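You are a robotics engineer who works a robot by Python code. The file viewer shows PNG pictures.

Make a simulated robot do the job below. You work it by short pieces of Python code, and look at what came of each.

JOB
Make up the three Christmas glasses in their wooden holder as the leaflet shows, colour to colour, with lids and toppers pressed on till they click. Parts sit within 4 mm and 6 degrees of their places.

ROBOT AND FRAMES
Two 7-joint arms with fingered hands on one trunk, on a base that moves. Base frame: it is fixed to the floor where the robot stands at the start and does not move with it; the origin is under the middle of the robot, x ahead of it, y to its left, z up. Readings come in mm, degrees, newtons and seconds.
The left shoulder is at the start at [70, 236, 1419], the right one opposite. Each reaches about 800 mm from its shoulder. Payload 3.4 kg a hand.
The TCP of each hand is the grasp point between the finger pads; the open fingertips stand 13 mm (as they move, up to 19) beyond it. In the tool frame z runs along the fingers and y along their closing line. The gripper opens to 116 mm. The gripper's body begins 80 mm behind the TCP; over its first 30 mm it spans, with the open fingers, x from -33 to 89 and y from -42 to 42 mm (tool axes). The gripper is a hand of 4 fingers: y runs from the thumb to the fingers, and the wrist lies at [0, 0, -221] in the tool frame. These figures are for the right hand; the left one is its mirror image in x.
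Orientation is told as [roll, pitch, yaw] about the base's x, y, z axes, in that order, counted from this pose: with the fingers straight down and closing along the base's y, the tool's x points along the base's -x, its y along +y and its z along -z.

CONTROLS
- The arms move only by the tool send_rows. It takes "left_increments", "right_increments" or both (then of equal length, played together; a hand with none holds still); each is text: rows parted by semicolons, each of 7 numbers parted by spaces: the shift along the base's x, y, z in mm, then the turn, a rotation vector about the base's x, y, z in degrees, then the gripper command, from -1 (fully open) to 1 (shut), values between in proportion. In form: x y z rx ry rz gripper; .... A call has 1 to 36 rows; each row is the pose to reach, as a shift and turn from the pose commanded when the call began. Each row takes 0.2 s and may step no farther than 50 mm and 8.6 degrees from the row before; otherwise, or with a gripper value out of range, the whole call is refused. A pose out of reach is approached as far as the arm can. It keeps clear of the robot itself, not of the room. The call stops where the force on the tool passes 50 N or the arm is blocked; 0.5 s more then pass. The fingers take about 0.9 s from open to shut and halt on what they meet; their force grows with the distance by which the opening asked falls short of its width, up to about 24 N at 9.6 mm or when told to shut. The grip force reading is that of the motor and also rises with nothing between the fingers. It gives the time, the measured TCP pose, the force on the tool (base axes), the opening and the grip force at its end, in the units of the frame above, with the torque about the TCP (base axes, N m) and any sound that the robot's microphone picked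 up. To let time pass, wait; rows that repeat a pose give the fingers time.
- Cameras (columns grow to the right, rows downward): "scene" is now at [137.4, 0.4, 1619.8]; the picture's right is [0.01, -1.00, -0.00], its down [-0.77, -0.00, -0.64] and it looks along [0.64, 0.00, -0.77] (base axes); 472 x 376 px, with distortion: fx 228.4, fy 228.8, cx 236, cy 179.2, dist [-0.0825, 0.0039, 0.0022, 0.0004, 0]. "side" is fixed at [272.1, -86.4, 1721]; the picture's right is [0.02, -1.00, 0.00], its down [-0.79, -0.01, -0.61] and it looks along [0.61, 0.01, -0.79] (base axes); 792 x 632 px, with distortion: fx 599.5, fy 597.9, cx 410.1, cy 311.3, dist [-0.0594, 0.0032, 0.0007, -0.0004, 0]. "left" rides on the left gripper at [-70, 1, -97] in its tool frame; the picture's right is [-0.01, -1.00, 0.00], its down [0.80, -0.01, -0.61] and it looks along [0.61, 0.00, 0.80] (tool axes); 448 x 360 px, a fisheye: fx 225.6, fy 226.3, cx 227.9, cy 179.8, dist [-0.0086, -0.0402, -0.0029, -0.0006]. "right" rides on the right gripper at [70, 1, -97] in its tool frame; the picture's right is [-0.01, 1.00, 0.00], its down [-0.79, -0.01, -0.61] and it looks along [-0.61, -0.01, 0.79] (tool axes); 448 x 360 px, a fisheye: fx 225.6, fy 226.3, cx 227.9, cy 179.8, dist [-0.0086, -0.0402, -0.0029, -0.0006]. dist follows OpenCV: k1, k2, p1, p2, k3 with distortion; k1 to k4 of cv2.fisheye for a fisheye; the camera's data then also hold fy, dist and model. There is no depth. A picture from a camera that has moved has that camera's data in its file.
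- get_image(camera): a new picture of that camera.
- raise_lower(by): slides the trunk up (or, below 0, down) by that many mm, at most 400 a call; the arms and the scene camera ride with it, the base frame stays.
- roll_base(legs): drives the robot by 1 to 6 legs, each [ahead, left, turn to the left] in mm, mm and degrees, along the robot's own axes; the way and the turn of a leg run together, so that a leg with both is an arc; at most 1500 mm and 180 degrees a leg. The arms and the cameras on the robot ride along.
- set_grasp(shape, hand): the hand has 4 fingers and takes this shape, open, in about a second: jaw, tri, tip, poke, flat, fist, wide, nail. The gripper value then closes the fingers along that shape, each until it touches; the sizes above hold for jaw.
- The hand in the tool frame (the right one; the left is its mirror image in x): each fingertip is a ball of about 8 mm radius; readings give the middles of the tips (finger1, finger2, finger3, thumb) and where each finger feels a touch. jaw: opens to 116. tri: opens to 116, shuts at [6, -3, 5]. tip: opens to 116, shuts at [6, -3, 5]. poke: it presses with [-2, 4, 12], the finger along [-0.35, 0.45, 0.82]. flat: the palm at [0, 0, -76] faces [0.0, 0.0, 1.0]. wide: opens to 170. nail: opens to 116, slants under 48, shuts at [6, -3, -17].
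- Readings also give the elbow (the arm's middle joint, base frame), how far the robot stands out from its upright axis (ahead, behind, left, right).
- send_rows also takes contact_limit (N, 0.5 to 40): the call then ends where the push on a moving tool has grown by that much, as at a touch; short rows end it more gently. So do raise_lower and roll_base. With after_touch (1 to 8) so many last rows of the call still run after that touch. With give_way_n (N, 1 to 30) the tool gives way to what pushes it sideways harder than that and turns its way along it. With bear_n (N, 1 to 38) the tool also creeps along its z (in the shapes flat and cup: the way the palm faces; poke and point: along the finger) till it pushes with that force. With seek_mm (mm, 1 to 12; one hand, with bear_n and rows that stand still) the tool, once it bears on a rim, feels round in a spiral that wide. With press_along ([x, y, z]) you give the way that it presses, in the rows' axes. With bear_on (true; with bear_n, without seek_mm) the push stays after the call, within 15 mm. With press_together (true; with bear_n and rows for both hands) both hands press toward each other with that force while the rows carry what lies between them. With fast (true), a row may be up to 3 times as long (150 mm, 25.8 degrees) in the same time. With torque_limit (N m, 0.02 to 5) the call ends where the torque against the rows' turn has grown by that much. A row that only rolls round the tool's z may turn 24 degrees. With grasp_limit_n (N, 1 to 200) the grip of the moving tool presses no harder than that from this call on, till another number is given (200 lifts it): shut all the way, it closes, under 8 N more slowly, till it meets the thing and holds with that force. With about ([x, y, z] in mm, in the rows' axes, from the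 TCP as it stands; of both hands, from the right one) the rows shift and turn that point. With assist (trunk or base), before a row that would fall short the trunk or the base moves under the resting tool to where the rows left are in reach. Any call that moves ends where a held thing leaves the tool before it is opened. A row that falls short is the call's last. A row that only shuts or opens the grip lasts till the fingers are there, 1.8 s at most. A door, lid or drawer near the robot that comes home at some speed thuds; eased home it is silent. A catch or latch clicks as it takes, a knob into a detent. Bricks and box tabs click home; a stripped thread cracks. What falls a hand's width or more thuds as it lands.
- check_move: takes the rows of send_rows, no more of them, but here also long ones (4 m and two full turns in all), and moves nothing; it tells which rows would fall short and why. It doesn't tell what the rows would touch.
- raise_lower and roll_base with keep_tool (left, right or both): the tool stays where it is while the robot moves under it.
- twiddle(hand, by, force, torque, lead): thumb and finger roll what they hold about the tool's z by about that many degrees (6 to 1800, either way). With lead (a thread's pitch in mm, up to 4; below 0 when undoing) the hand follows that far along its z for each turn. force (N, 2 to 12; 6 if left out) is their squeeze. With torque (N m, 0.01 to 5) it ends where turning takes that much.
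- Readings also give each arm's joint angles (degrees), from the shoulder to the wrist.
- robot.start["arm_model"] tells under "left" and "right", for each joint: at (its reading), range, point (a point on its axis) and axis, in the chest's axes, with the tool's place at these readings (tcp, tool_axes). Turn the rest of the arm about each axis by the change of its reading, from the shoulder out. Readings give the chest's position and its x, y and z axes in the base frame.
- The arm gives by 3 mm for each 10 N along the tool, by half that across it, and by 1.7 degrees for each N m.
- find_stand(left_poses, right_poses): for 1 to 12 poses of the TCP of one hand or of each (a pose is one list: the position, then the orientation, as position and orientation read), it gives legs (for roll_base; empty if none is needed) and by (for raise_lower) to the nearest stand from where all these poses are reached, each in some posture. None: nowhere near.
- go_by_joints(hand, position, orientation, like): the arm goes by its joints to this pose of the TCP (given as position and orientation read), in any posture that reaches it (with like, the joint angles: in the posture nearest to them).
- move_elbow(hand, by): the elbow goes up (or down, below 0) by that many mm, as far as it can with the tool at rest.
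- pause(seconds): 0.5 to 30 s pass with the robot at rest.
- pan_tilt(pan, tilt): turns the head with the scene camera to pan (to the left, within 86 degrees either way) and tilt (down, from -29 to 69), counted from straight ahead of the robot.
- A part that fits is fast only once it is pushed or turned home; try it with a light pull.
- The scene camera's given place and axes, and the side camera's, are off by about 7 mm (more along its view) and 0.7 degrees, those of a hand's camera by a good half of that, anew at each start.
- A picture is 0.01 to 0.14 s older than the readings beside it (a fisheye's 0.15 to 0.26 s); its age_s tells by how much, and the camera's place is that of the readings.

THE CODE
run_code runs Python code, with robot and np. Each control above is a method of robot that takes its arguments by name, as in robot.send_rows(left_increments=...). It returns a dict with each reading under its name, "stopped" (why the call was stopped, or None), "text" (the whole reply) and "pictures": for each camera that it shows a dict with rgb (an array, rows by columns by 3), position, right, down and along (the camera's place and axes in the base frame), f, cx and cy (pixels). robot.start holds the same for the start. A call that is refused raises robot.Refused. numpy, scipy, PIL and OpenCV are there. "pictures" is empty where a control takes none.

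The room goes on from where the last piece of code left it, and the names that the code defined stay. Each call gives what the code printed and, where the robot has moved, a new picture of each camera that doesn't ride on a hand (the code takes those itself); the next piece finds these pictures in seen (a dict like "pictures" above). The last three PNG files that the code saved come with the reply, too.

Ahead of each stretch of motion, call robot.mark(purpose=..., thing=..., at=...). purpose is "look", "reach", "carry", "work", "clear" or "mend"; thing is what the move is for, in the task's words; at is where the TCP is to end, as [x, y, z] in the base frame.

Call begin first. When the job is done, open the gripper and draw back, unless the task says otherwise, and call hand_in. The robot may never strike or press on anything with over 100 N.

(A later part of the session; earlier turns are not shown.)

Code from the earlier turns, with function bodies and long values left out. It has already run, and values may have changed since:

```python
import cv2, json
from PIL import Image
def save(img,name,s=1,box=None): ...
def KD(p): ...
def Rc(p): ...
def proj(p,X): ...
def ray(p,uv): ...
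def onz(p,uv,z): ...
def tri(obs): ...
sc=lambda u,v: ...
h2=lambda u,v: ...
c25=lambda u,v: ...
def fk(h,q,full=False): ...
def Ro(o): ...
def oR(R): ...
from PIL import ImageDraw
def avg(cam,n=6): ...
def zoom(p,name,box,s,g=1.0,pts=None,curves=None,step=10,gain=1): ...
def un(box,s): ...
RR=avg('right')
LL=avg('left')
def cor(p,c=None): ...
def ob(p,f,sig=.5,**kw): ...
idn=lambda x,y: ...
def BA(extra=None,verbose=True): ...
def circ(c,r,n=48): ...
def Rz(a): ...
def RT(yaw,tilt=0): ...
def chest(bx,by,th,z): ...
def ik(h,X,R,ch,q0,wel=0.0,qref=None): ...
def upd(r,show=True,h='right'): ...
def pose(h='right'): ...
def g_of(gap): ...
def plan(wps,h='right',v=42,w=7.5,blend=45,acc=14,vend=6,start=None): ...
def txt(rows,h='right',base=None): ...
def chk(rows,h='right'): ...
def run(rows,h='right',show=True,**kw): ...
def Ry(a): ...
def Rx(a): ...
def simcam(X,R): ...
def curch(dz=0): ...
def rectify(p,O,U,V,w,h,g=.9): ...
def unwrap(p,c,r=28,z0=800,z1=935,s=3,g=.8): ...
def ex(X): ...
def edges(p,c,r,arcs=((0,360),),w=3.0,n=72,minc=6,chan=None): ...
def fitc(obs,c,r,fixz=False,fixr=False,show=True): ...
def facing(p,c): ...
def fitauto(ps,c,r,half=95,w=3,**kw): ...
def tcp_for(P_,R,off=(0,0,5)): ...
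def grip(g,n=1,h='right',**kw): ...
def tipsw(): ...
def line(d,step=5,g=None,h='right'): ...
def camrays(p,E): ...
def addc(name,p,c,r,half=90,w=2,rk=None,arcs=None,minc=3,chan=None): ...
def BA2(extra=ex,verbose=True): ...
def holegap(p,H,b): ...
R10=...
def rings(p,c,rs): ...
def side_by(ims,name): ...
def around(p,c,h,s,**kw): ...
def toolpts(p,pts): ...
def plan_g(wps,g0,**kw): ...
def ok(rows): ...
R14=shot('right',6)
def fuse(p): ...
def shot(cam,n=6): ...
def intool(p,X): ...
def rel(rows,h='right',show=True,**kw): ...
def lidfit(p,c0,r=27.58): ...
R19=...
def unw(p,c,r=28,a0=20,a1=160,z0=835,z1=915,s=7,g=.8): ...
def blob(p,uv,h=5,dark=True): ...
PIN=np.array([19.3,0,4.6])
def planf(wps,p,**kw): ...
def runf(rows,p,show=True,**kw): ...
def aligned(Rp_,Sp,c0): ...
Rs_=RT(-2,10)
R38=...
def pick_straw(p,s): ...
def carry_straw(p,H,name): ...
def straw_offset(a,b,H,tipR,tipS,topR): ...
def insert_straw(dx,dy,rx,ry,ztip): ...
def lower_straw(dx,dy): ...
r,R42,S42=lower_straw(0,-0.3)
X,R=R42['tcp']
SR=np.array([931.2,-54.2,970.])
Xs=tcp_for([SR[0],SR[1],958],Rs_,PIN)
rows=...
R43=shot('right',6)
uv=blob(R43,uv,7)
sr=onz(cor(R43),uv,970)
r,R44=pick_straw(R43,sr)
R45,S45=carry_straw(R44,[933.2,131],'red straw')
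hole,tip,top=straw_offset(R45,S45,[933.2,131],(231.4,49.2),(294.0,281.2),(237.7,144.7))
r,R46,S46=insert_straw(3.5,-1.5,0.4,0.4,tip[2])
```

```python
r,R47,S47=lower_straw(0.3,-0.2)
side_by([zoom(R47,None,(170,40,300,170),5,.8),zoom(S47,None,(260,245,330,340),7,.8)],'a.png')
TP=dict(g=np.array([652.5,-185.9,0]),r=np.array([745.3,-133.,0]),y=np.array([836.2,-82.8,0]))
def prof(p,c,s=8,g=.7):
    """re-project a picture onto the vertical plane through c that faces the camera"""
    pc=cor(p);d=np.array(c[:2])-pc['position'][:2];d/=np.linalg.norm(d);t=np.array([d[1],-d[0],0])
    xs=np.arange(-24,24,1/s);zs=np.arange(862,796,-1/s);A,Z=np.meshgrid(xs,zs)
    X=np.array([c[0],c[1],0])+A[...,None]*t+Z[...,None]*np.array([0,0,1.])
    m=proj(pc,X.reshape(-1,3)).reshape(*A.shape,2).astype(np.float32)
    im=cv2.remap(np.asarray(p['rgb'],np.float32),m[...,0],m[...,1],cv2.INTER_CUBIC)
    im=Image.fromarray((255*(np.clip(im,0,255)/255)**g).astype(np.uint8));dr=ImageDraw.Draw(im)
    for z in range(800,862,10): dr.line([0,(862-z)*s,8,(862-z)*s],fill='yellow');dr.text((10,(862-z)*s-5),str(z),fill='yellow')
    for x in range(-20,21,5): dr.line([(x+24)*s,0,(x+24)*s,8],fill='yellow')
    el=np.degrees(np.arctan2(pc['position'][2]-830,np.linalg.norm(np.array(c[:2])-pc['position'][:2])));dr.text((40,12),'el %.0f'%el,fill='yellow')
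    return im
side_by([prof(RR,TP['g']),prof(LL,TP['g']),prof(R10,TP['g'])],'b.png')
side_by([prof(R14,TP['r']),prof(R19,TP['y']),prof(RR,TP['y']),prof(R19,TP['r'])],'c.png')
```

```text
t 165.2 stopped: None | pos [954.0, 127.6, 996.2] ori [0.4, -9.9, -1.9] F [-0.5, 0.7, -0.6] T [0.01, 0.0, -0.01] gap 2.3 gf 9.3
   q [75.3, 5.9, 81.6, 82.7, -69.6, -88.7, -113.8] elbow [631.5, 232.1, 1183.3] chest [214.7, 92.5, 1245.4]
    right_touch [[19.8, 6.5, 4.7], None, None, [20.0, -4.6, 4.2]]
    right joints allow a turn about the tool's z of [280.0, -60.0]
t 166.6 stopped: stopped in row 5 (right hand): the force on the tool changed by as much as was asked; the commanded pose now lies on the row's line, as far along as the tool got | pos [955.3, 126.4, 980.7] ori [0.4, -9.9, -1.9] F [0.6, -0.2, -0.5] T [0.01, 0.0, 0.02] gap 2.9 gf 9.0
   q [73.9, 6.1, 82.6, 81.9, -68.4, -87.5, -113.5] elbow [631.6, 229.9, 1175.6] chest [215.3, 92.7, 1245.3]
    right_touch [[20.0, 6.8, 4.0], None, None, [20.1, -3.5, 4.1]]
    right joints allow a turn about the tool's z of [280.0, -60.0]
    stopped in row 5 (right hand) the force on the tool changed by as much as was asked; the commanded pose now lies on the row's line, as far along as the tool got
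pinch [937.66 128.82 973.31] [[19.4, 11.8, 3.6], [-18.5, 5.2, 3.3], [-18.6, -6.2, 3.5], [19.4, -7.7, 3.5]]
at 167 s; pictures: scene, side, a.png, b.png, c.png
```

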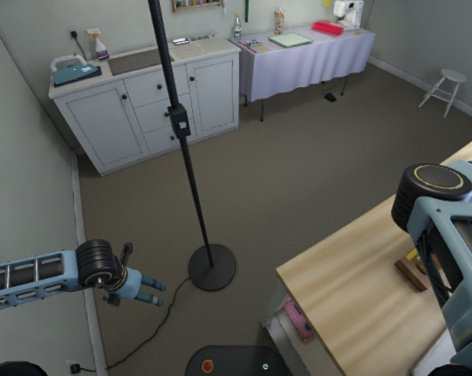

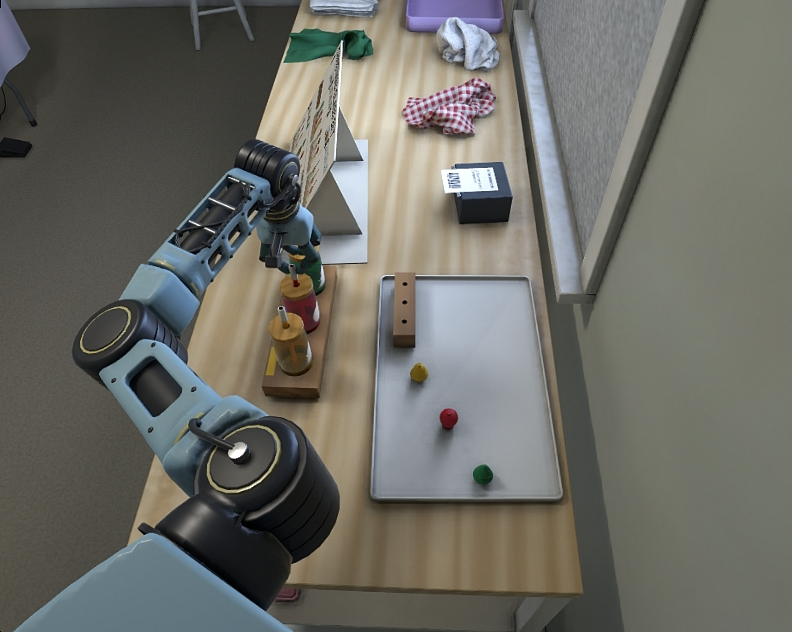

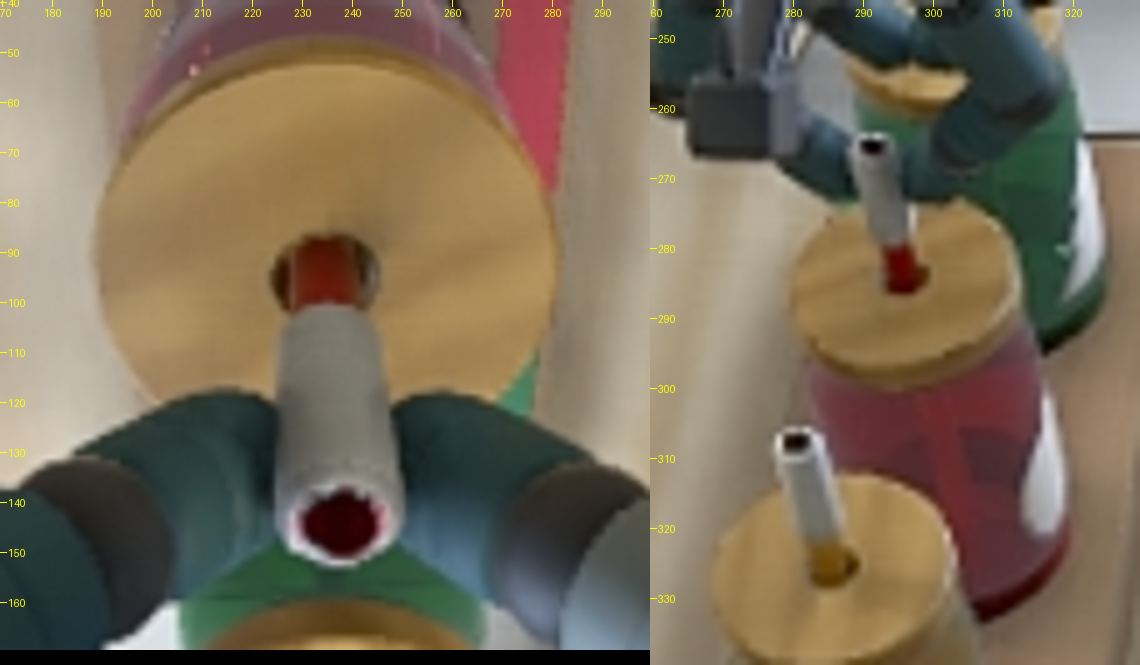

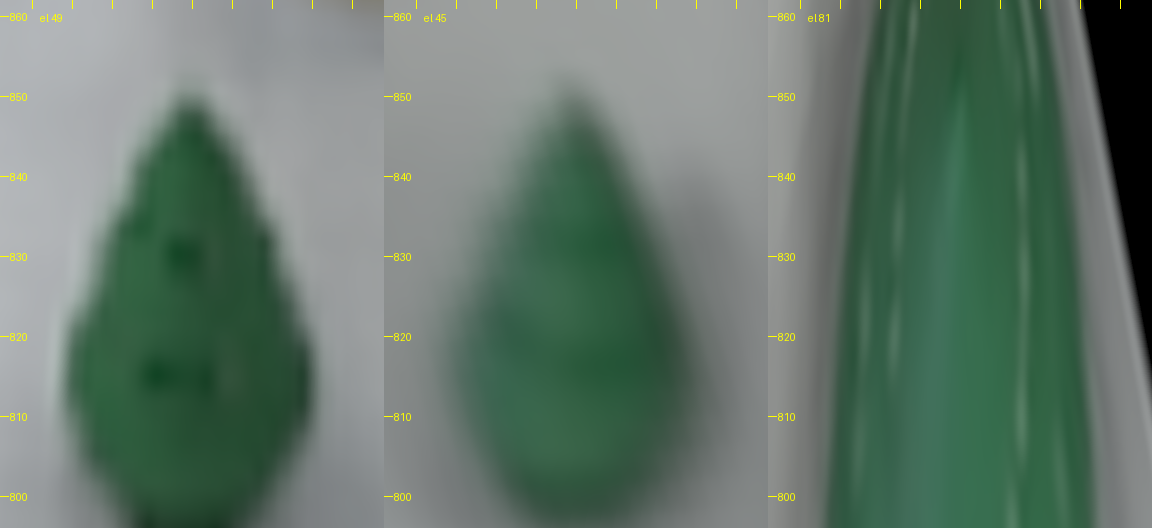

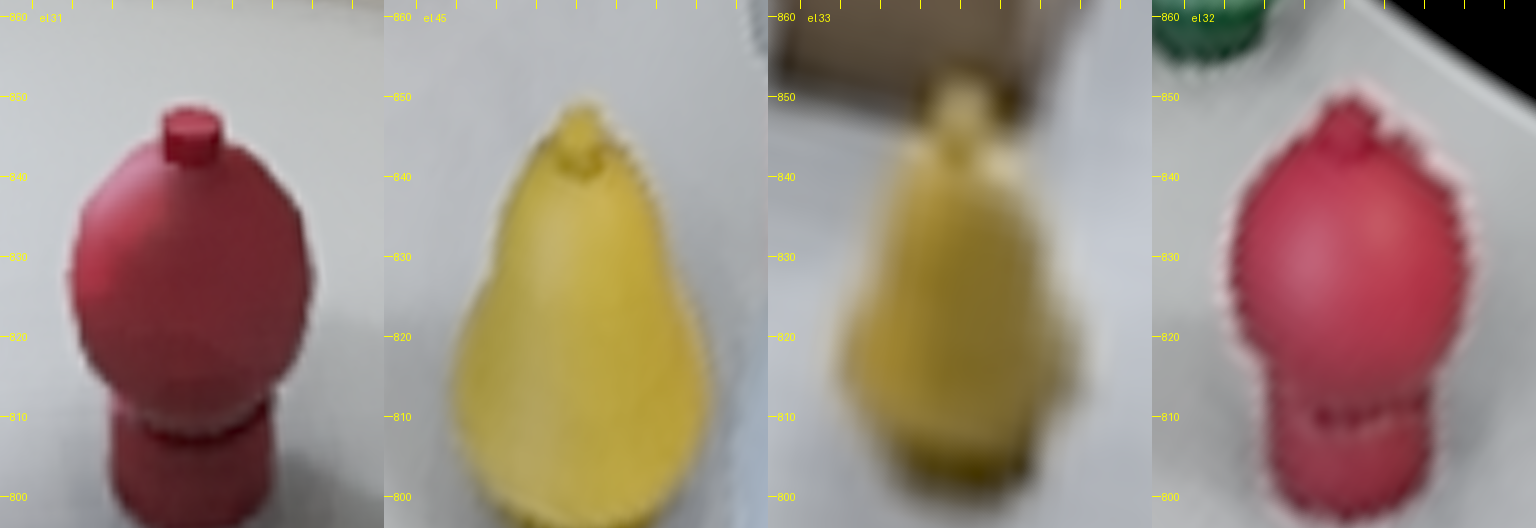

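```python
X,R=R47['tcp'];Rt=RT(-50,10);Xt=tcp_for([652.5,-185.9,821],Rt,PIN)
rows=plan_g([(X+[0,0,50],None,None),((800,-30,1000),RT(-28,10),g_of(40)),(Xt+[8,8,85],Rt,g_of(46)),(Xt+[0,0,48],None,None)],g_of(28),start=R47['tcp'],blend=35)
for X_,R_,g in rows: print(X_.round(),end=' ')
assert ok(rows)
robot.mark(purpose='clear',thing='red straw',at=(X+[0,0,50]).round().tolist())
r=grip(g_of(28))
robot.mark(purpose='reach',thing='green topper',at=Xt.round().tolist())
r=runf(rows,R47);R48=shot('right',8);S48=shot('side',8)
rs=[(806,10),(817,15),(850,1)]
zoom(R48,'r.png',(170,50,300,160),8,.6,curves=rings(R48,TP['g'],rs))
```

```text
[956. 127. 993.] [ 954.  126. 1018.] [ 931.  102. 1026.] [ 903.   74. 1020.] [ 875.   45. 1015.] [ 846.   17. 1009.] [ 818.  -12. 1004.] [792. -40. 994.] [769. -70. 979.] [746. -99. 963.] [ 723. -128.  948.] [ 700. -157.  933.] [ 681. -180.  920.] [ 670. -194.  902.] [ 666. -198.  886.] [ 664. -200.  877.] 16 every row is in reach
t 167.8 stopped: None | pos [954.3, 128.0, 982.3] ori [0.4, -9.9, -1.9] F [-0.3, -0.2, -1.1] T [0.0, -0.02, 0.03] gap 27.0 gf 0.0
   q [73.9, 5.9, 82.5, 82.1, -68.4, -87.6, -113.5] elbow [631.1, 229.3, 1176.2] chest [214.4, 91.5, 1246.1]
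    right_mean force [-0.02, -0.06, 0.34]
    right joints allow a turn about the tool's z of [280.0, -60.0]
t 171.5 stopped: None | pos [661.7, -198.8, 879.7] ori [0.3, -10.0, -50.2] F [-0.6, -0.6, -0.1] T [-0.01, 0.01, 0.02] gap 44.2 gf 0.1
   q [57.9, 25.6, 126.6, 126.1, -46.9, -85.2, -140.3] elbow [666.8, 130.5, 1104.1] chest [213.7, 91.3, 1246.9]
    right joints allow a turn about the tool's z of [350.0, -140.0]
at 171 s; pictures: scene, side, r.png
```

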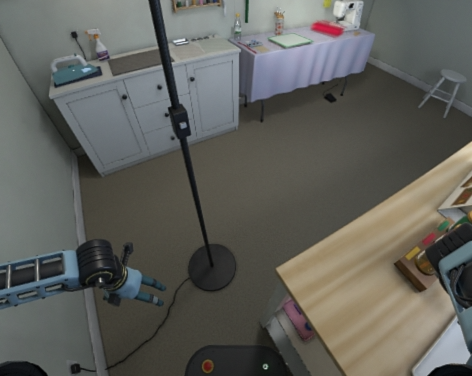

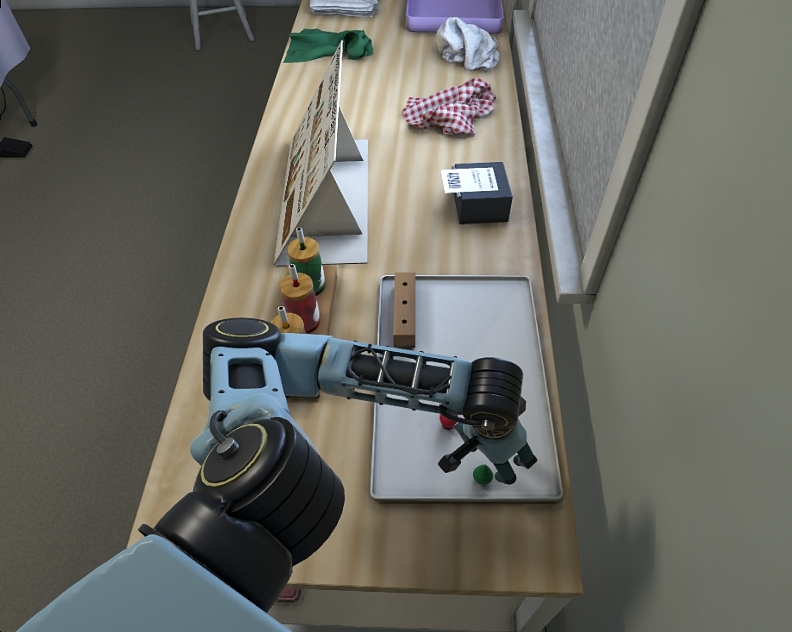

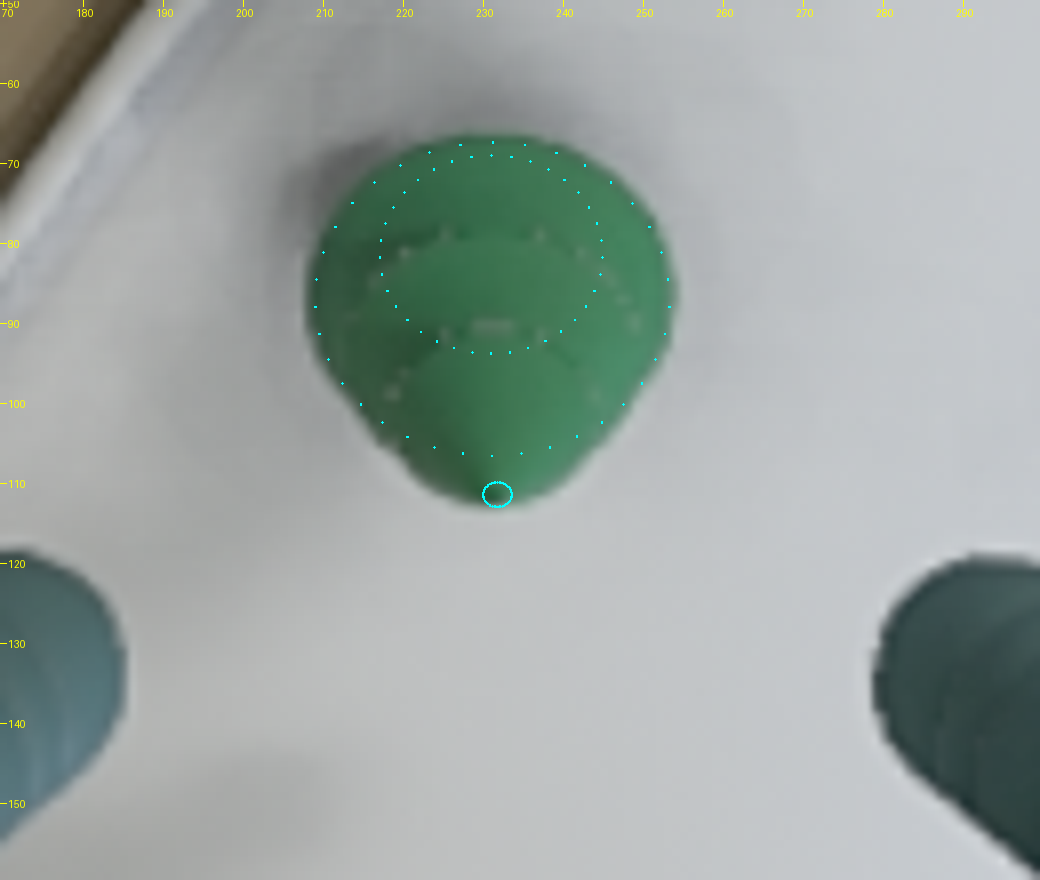

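```python
X,R=R48['tcp'];d=np.array([652.5,-185.9,820.5])-(X+R@(PIN+[0,0.6,0]));print(d)
r=rel([(d[0]*min(1,f*1.6),d[1]*min(1,f*1.6),d[2]*f,g_of(g)) for f,g in((.22,44),(.52,44),(.78,42),(.94,42),(1,42))])
R49=shot('right',6);X,R=R49['tcp'];print('pinch',X+R@PIN)
zoom(R49,'r.png',(160,85,310,200),7,.6,curves=rings(R49,TP['g'],[(817,15.5),(850,1)]),pts=proj(cor(R49),X+R@PIN))
```

```text
[  0.62  -1.48 -50.95]
t 172.8 stopped: None | pos [663.1, -199.6, 827.6] ori [0.2, -10.0, -50.2] F [0.9, -0.5, 0.2] T [-0.01, 0.01, 0.0] gap 41.2 gf 0.0
   q [54.8, 25.0, 134.5, 119.1, -41.4, -78.2, -139.5] elbow [657.9, 126.3, 1094.8] chest [213.7, 91.3, 1246.9]
    right joints allow a turn about the tool's z of [360.0, -140.0]
pinch [ 651.17 -185.7   819.28]
at 173 s; pictures: scene, side, r.png
```

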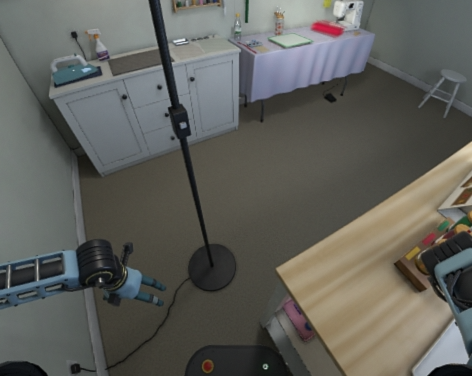

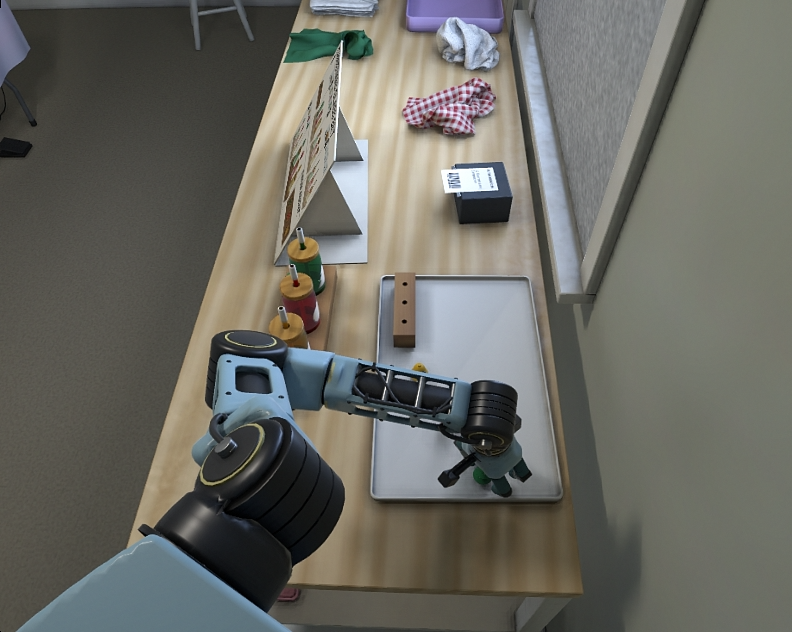

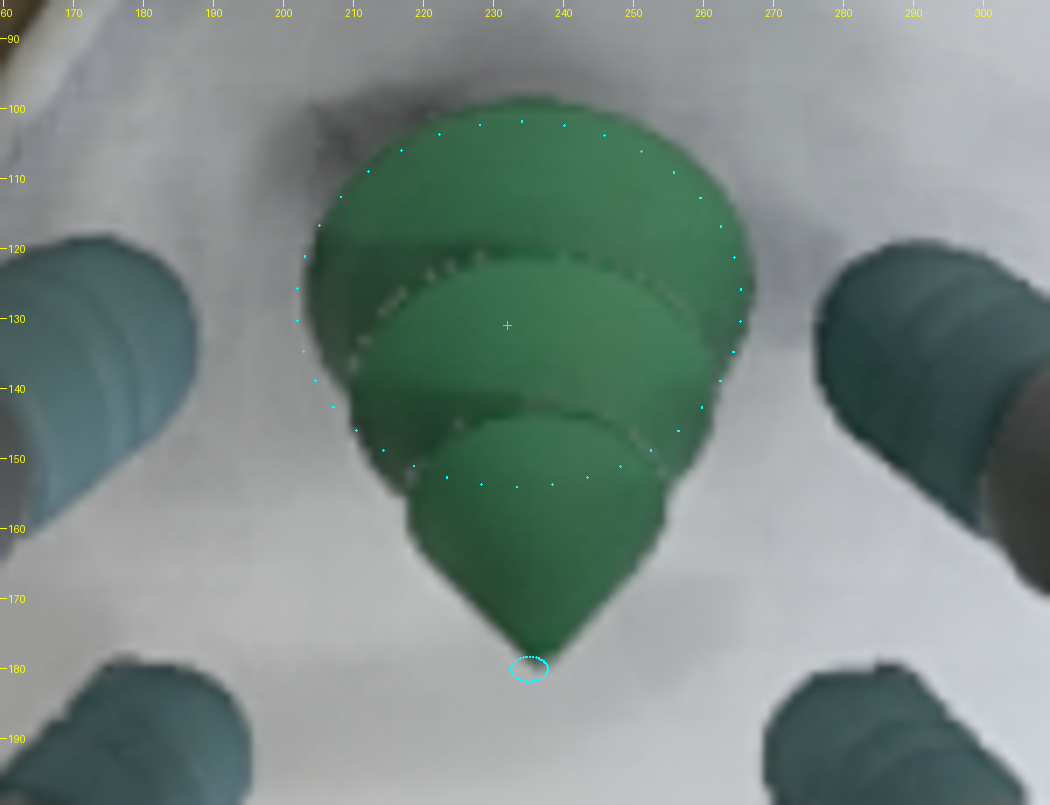

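```python
r=rel([(0.5,0.4,0,g_of(38)),(0.5,0.4,0,1)],grasp_limit_n=12);print(r['right_fingertips'])
R50=shot('right',6);X,R=R50['tcp'];print('pinch',X+R@PIN)
zoom(R50,'r.png',(160,85,310,215),7,.6,curves=rings(R50,TP['g'],[(817,15.5),(850,1)]),pts=proj(cor(R50),X+R@PIN))
```

```text
t 175.0 stopped: None | pos [663.8, -200.4, 827.2] ori [0.2, -10.1, -50.2] F [-0.3, 0.1, 3.6] T [0.02, 0.04, -0.03] gap 15.6 gf 4.6
   q [55.0, 24.9, 134.3, 119.3, -41.5, -78.2, -139.4] elbow [662.1, 131.3, 1094.1] chest [213.3, 91.6, 1247.0]
    right_touch [[18.9, 12.1, 5.1], None, None, [18.7, -15.0, 5.2]]
    right joints allow a turn about the tool's z of [360.0, -140.0]
[[19.2, 14.6, 4.1], [-18.7, 4.7, 4.0], [-18.5, -5.0, 4.2], [18.7, -18.2, 2.6]]
pinch [ 653.   -186.11  820.  ]
at 175 s; pictures: scene, side, r.png
```

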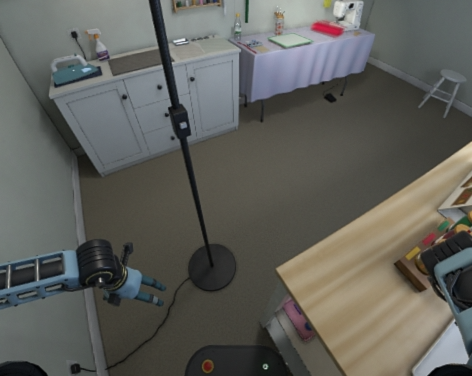

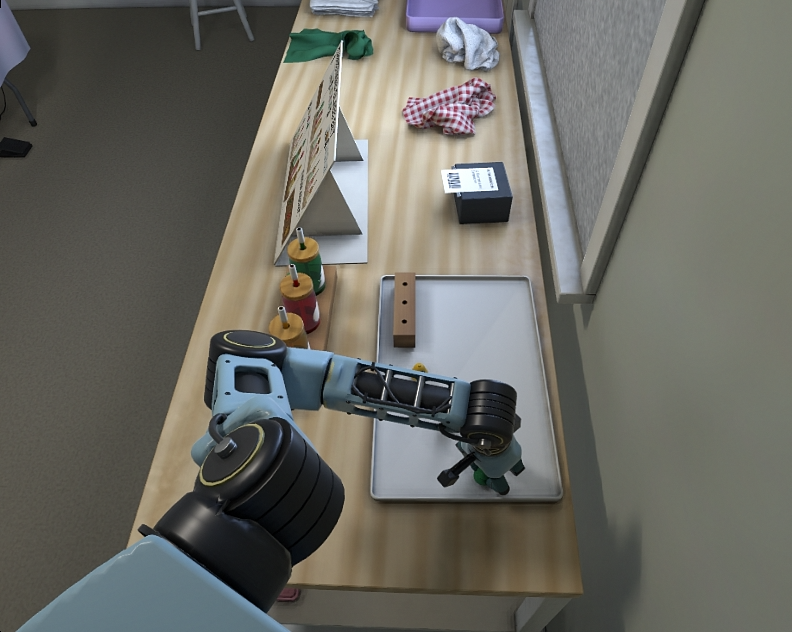

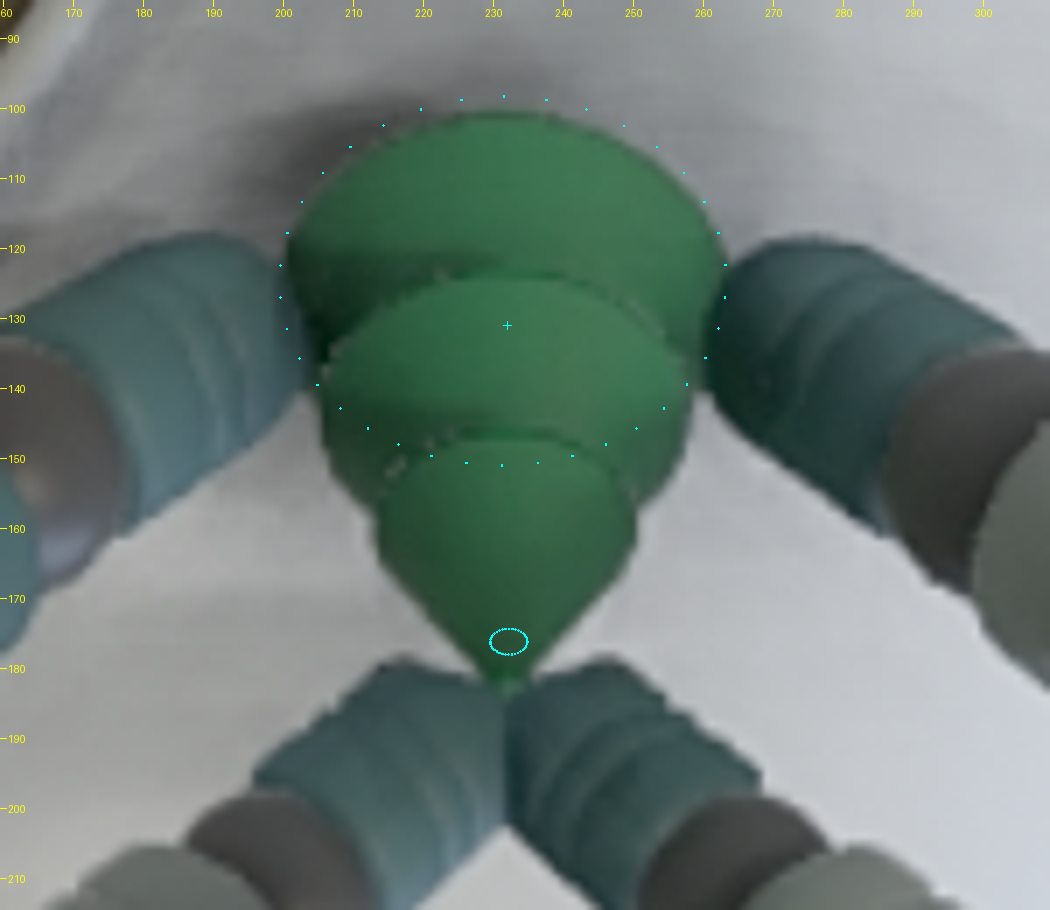

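```python
r=upd(robot.pause(seconds=0.5));print(r['right_fingertips'])
R50=shot('right',6);X,R=R50['tcp'];print('pinch',X+R@PIN)
zoom(R50,'r.png',(160,85,310,215),7,.6,pts=proj(cor(R50),tipsw()))
```

```text
t 175.5 stopped: None | pos [663.5, -200.5, 827.1] ori [0.2, -10.0, -50.2] F [-1.4, 0.8, 3.6] T [0.03, 0.09, 0.0] gap 13.3 gf 4.5
   q [54.9, 25.0, 134.3, 119.2, -41.6, -78.2, -139.4] elbow [660.7, 126.4, 1093.5] chest [212.8, 91.5, 1246.7]
    right_mean force [-0.4, 0.25, 4.0]
    right_touch [[19.1, 12.3, 5.3], None, None, [18.9, -15.5, 4.6]]
[[18.8, 14.2, 2.9], [-18.4, 5.5, 5.3], [-19.2, -5.5, 3.9], [19.4, -16.9, 3.9]]
pinch [ 652.71 -186.16  819.87]
at 176 s; pictures: scene, side, r.png
```

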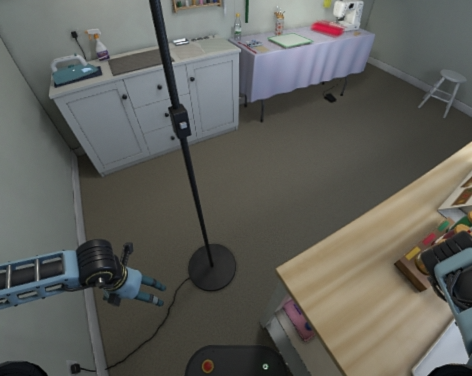

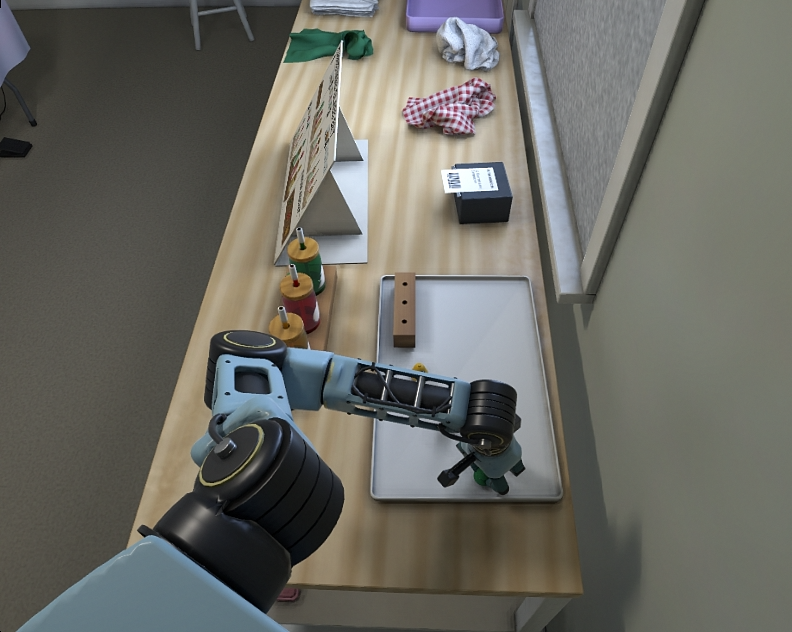

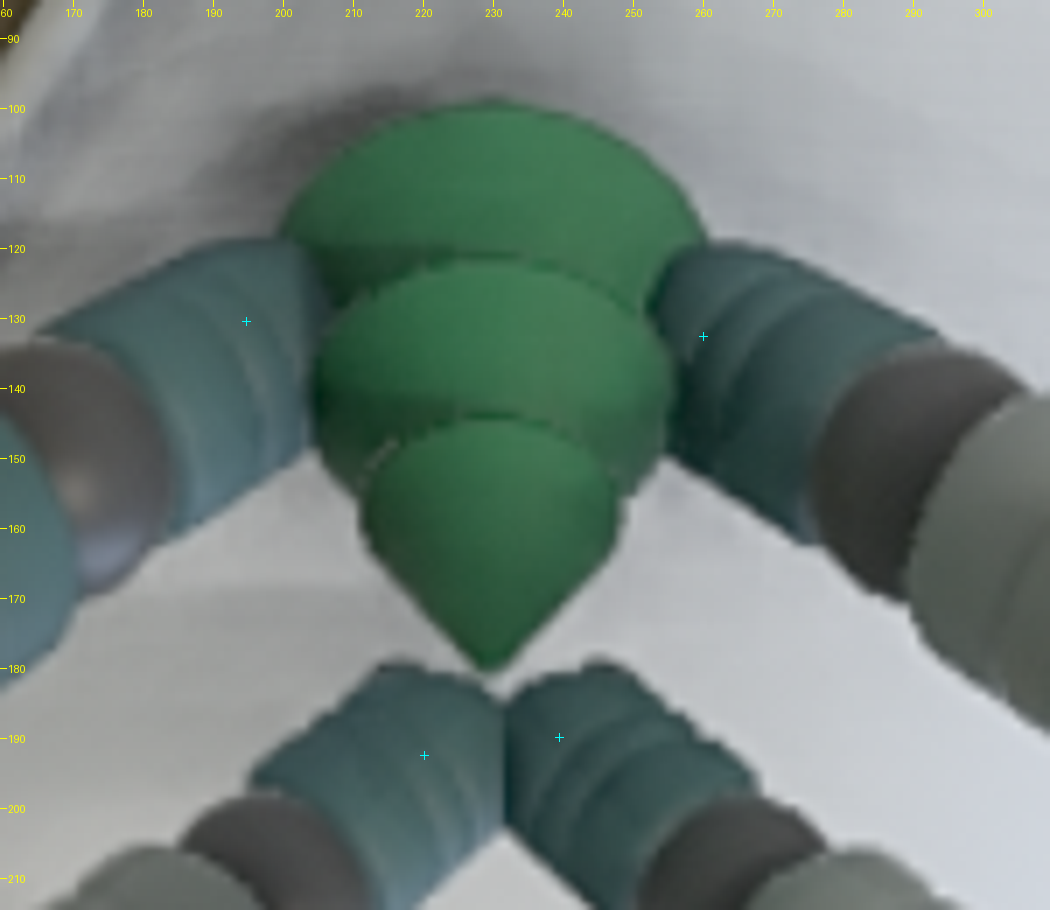

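```python
robot.mark(purpose='carry',thing='green topper',at=[1039,130,998])
r=rel([(0,0,4,1),(0,0,10,1),(0,0,16,1),(0,0,20,1)]);print(r['right_fingertips'])
R51=shot('right',6);S51=shot('side',6);X,R=R51['tcp'];print('pinch',X+R@PIN)
zoom(R51,'r.png',(160,85,310,215),7,.6,pts=proj(cor(R51),tipsw()))
```

```text
t 176.9 stopped: None | pos [664.5, -200.2, 847.2] ori [0.2, -10.0, -50.2] F [0.3, -0.6, -0.2] T [0.0, -0.03, -0.03] gap 10.2 gf 12.2
   q [55.9, 24.9, 131.4, 121.9, -43.3, -81.0, -139.4] elbow [659.0, 132.1, 1096.2] chest [214.8, 91.0, 1246.8]
    right_touch [[18.2, 12.2, 6.4], None, None, [18.4, -14.8, 8.2]]
    right joints allow a turn about the tool's z of [360.0, -140.0]
[[19.3, 12.5, 3.3], [-18.4, 5.5, 5.3], [-19.2, -5.6, 4.5], [18.5, -15.3, 3.2]]
pinch [ 652.79 -185.97  838.75]
at 177 s; pictures: scene, side, r.png
```

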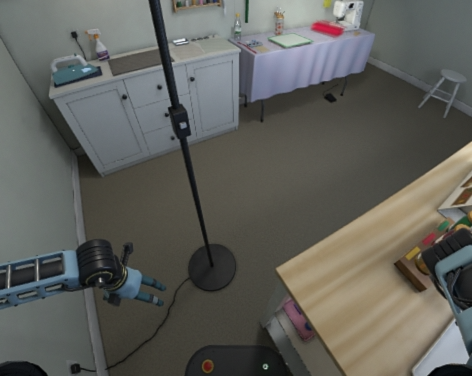

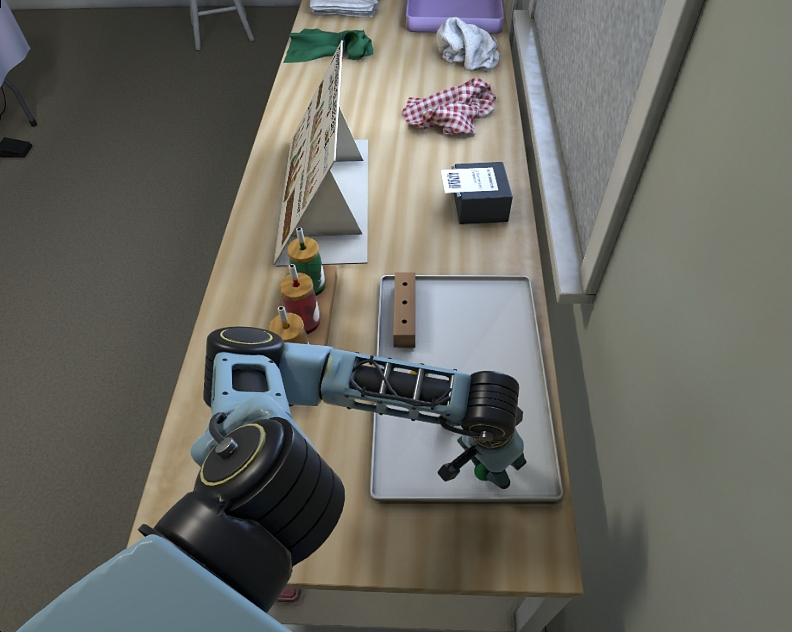

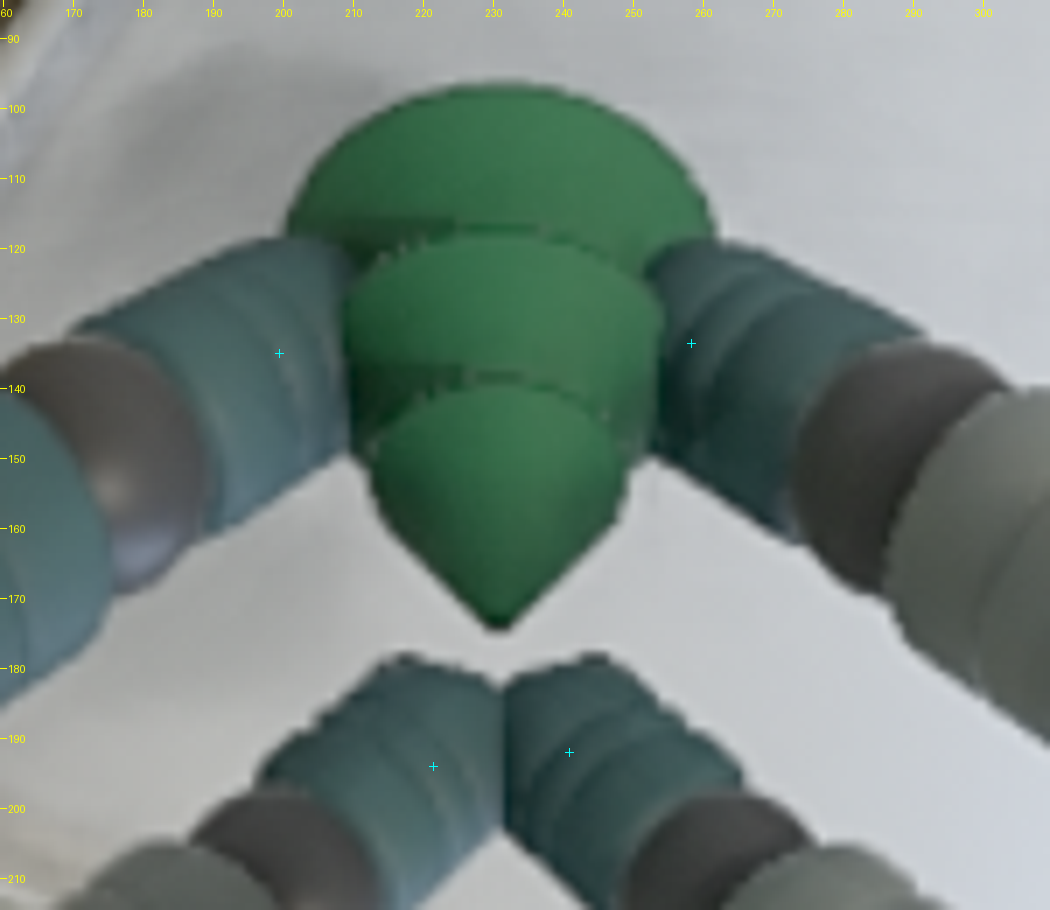

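```python
r=upd(robot.pause(seconds=1.5));print(r['right_fingertips'])
R52=shot('right',6)
side_by([zoom(R51,None,(190,85,275,200),6,.6),zoom(R52,None,(190,85,275,200),6,.6)],'a.png')
```

```text
t 178.4 stopped: None | pos [664.6, -200.3, 847.1] ori [0.2, -10.0, -50.2] F [-0.8, 0.6, -1.0] T [-0.02, 0.0, -0.05] gap 10.3 gf 12.1
   q [55.9, 24.9, 131.4, 121.9, -43.3, -81.0, -139.4] elbow [659.0, 132.1, 1096.2] chest [214.8, 91.0, 1246.8]
    right_mean force [-0.38, -0.17, -0.35]
    right_touch [[17.3, 11.7, 6.9], None, None, [17.9, -15.2, 7.6]]
[[19.3, 12.5, 3.3], [-18.4, 5.5, 5.3], [-19.2, -5.6, 4.5], [18.5, -15.3, 3.2]]
at 178 s; pictures: scene, side, a.png
```

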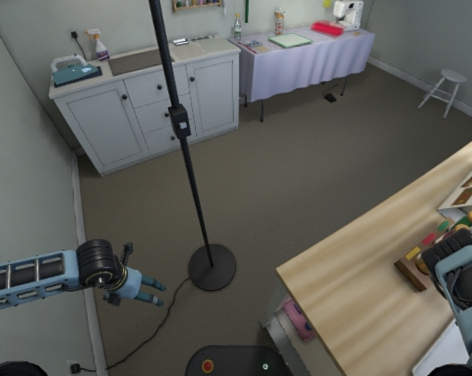

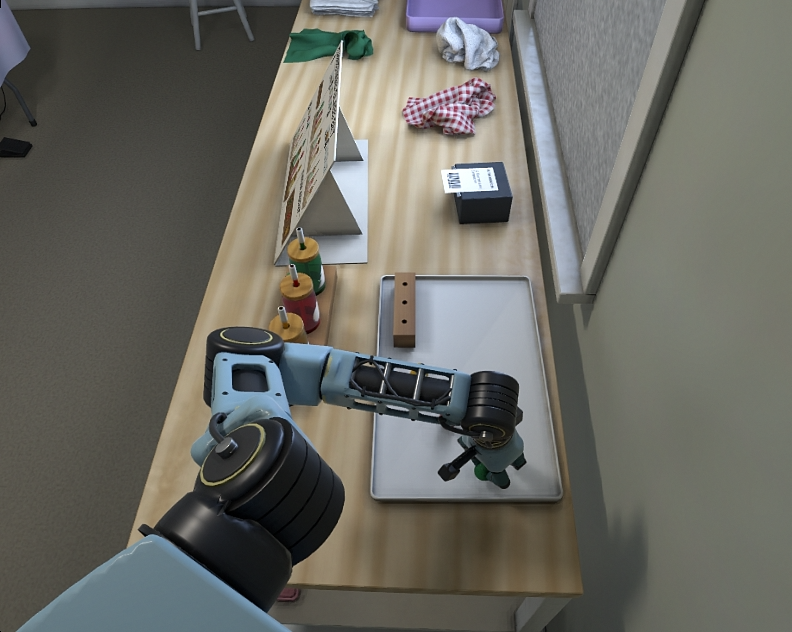

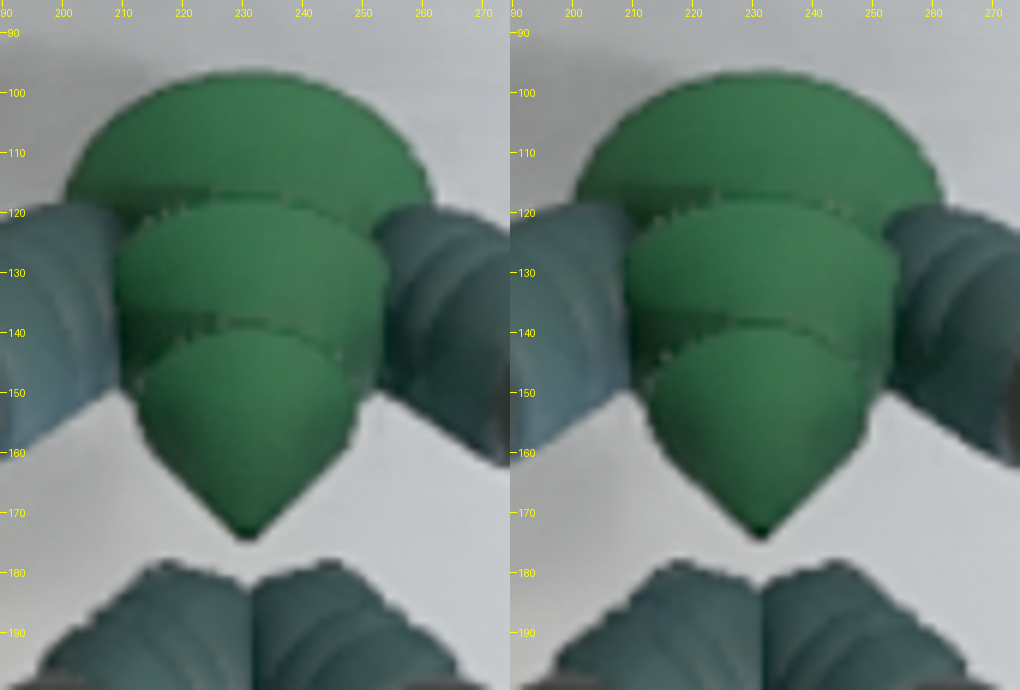

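```python
STP={}
for k,uv in dict(g=(298.5,228.3),r=(291.5,265.3),y=(280.3,307.6)).items():
    u=blob(S51,uv,3);STP[k]=onz(cor(S51),u,986.3);print(k,u,STP[k])
print(tri([(cor(S45),blob(S45,(298.5,228.3),3)),(cor(R38),blob(R38,(432.3,179),3)),(cor(R43),blob(R43,(413,211.5),3))]))
X,R=R52['tcp'];Rp=Rz(48)@R;Xp=tcp_for([1021.2,131.3,1026],Rp,(19,-0.7,4))
rows=planf([(X+[10,10,70],None,None),(Xp+[-110,-85,5],Rz(42)@R,None),(Xp,Rp,None)],R52,v=38,vend=4,blend=60)
for X_,R_,g in rows: print(X_.round(),end=' ')
assert ok(rows)
r=runf(rows,R52);print(r['right_fingertips'])
R53=shot('right',8);S53=shot('side',8)
zoom(R53,'r.png',(180,35,285,190),7,.6,step=5,pts=proj(cor(R53),STP['g']));zoom(S53,'s.png',(270,185,330,265),13,.7,step=5)
```

```text
g [298.04 228.03] [1023.45  131.66  986.3 ]
r [291.79 264.32] [938.14 129.89 986.3 ]
y [280.51 307.66] [846.9  134.07 986.3 ]
(array([1020.7,  130.9,  988.5]), [[-0.0, 0.2], [0.6, 1.0], [-0.6, -0.5]])
[ 666. -198.  859.] [ 670. -194.  885.] [ 683. -182.  916.] [ 708. -159.  933.] [ 734. -135.  945.] [ 760. -111.  957.] [786. -87. 970.] [812. -62. 982.] [838. -38. 995.] [ 864.  -14. 1007.] [ 890.   10. 1019.] [ 917.   34. 1029.] [ 945.   58. 1035.] [ 975.   81. 1036.] [1001.  101. 1035.] [1020.  116. 1034.] [1033.  126. 1034.] [1039.  131. 1033.] 18 every row is in reach
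t 182.9 stopped: None | pos [1040.0, 131.3, 1032.1] ori [0.2, -9.9, -2.1] F [-0.4, 0.2, -0.9] T [-0.01, 0.01, 0.0] gap 10.2 gf 12.1
   q [81.6, 27.8, 74.9, 45.2, -69.5, -88.1, -98.1] elbow [696.7, 159.2, 1217.5] chest [215.4, 92.5, 1245.5]
    right_touch [[18.6, 11.0, 5.1], None, None, [18.6, -13.0, 5.4]]
    right joints allow a turn about the tool's z of [270.0, -70.0]
[[19.0, 11.8, 3.3], [-18.4, 5.5, 5.3], [-19.2, -5.6, 4.5], [18.7, -14.6, 2.9]]
at 183 s; pictures: scene, side, r.png, s.png
```

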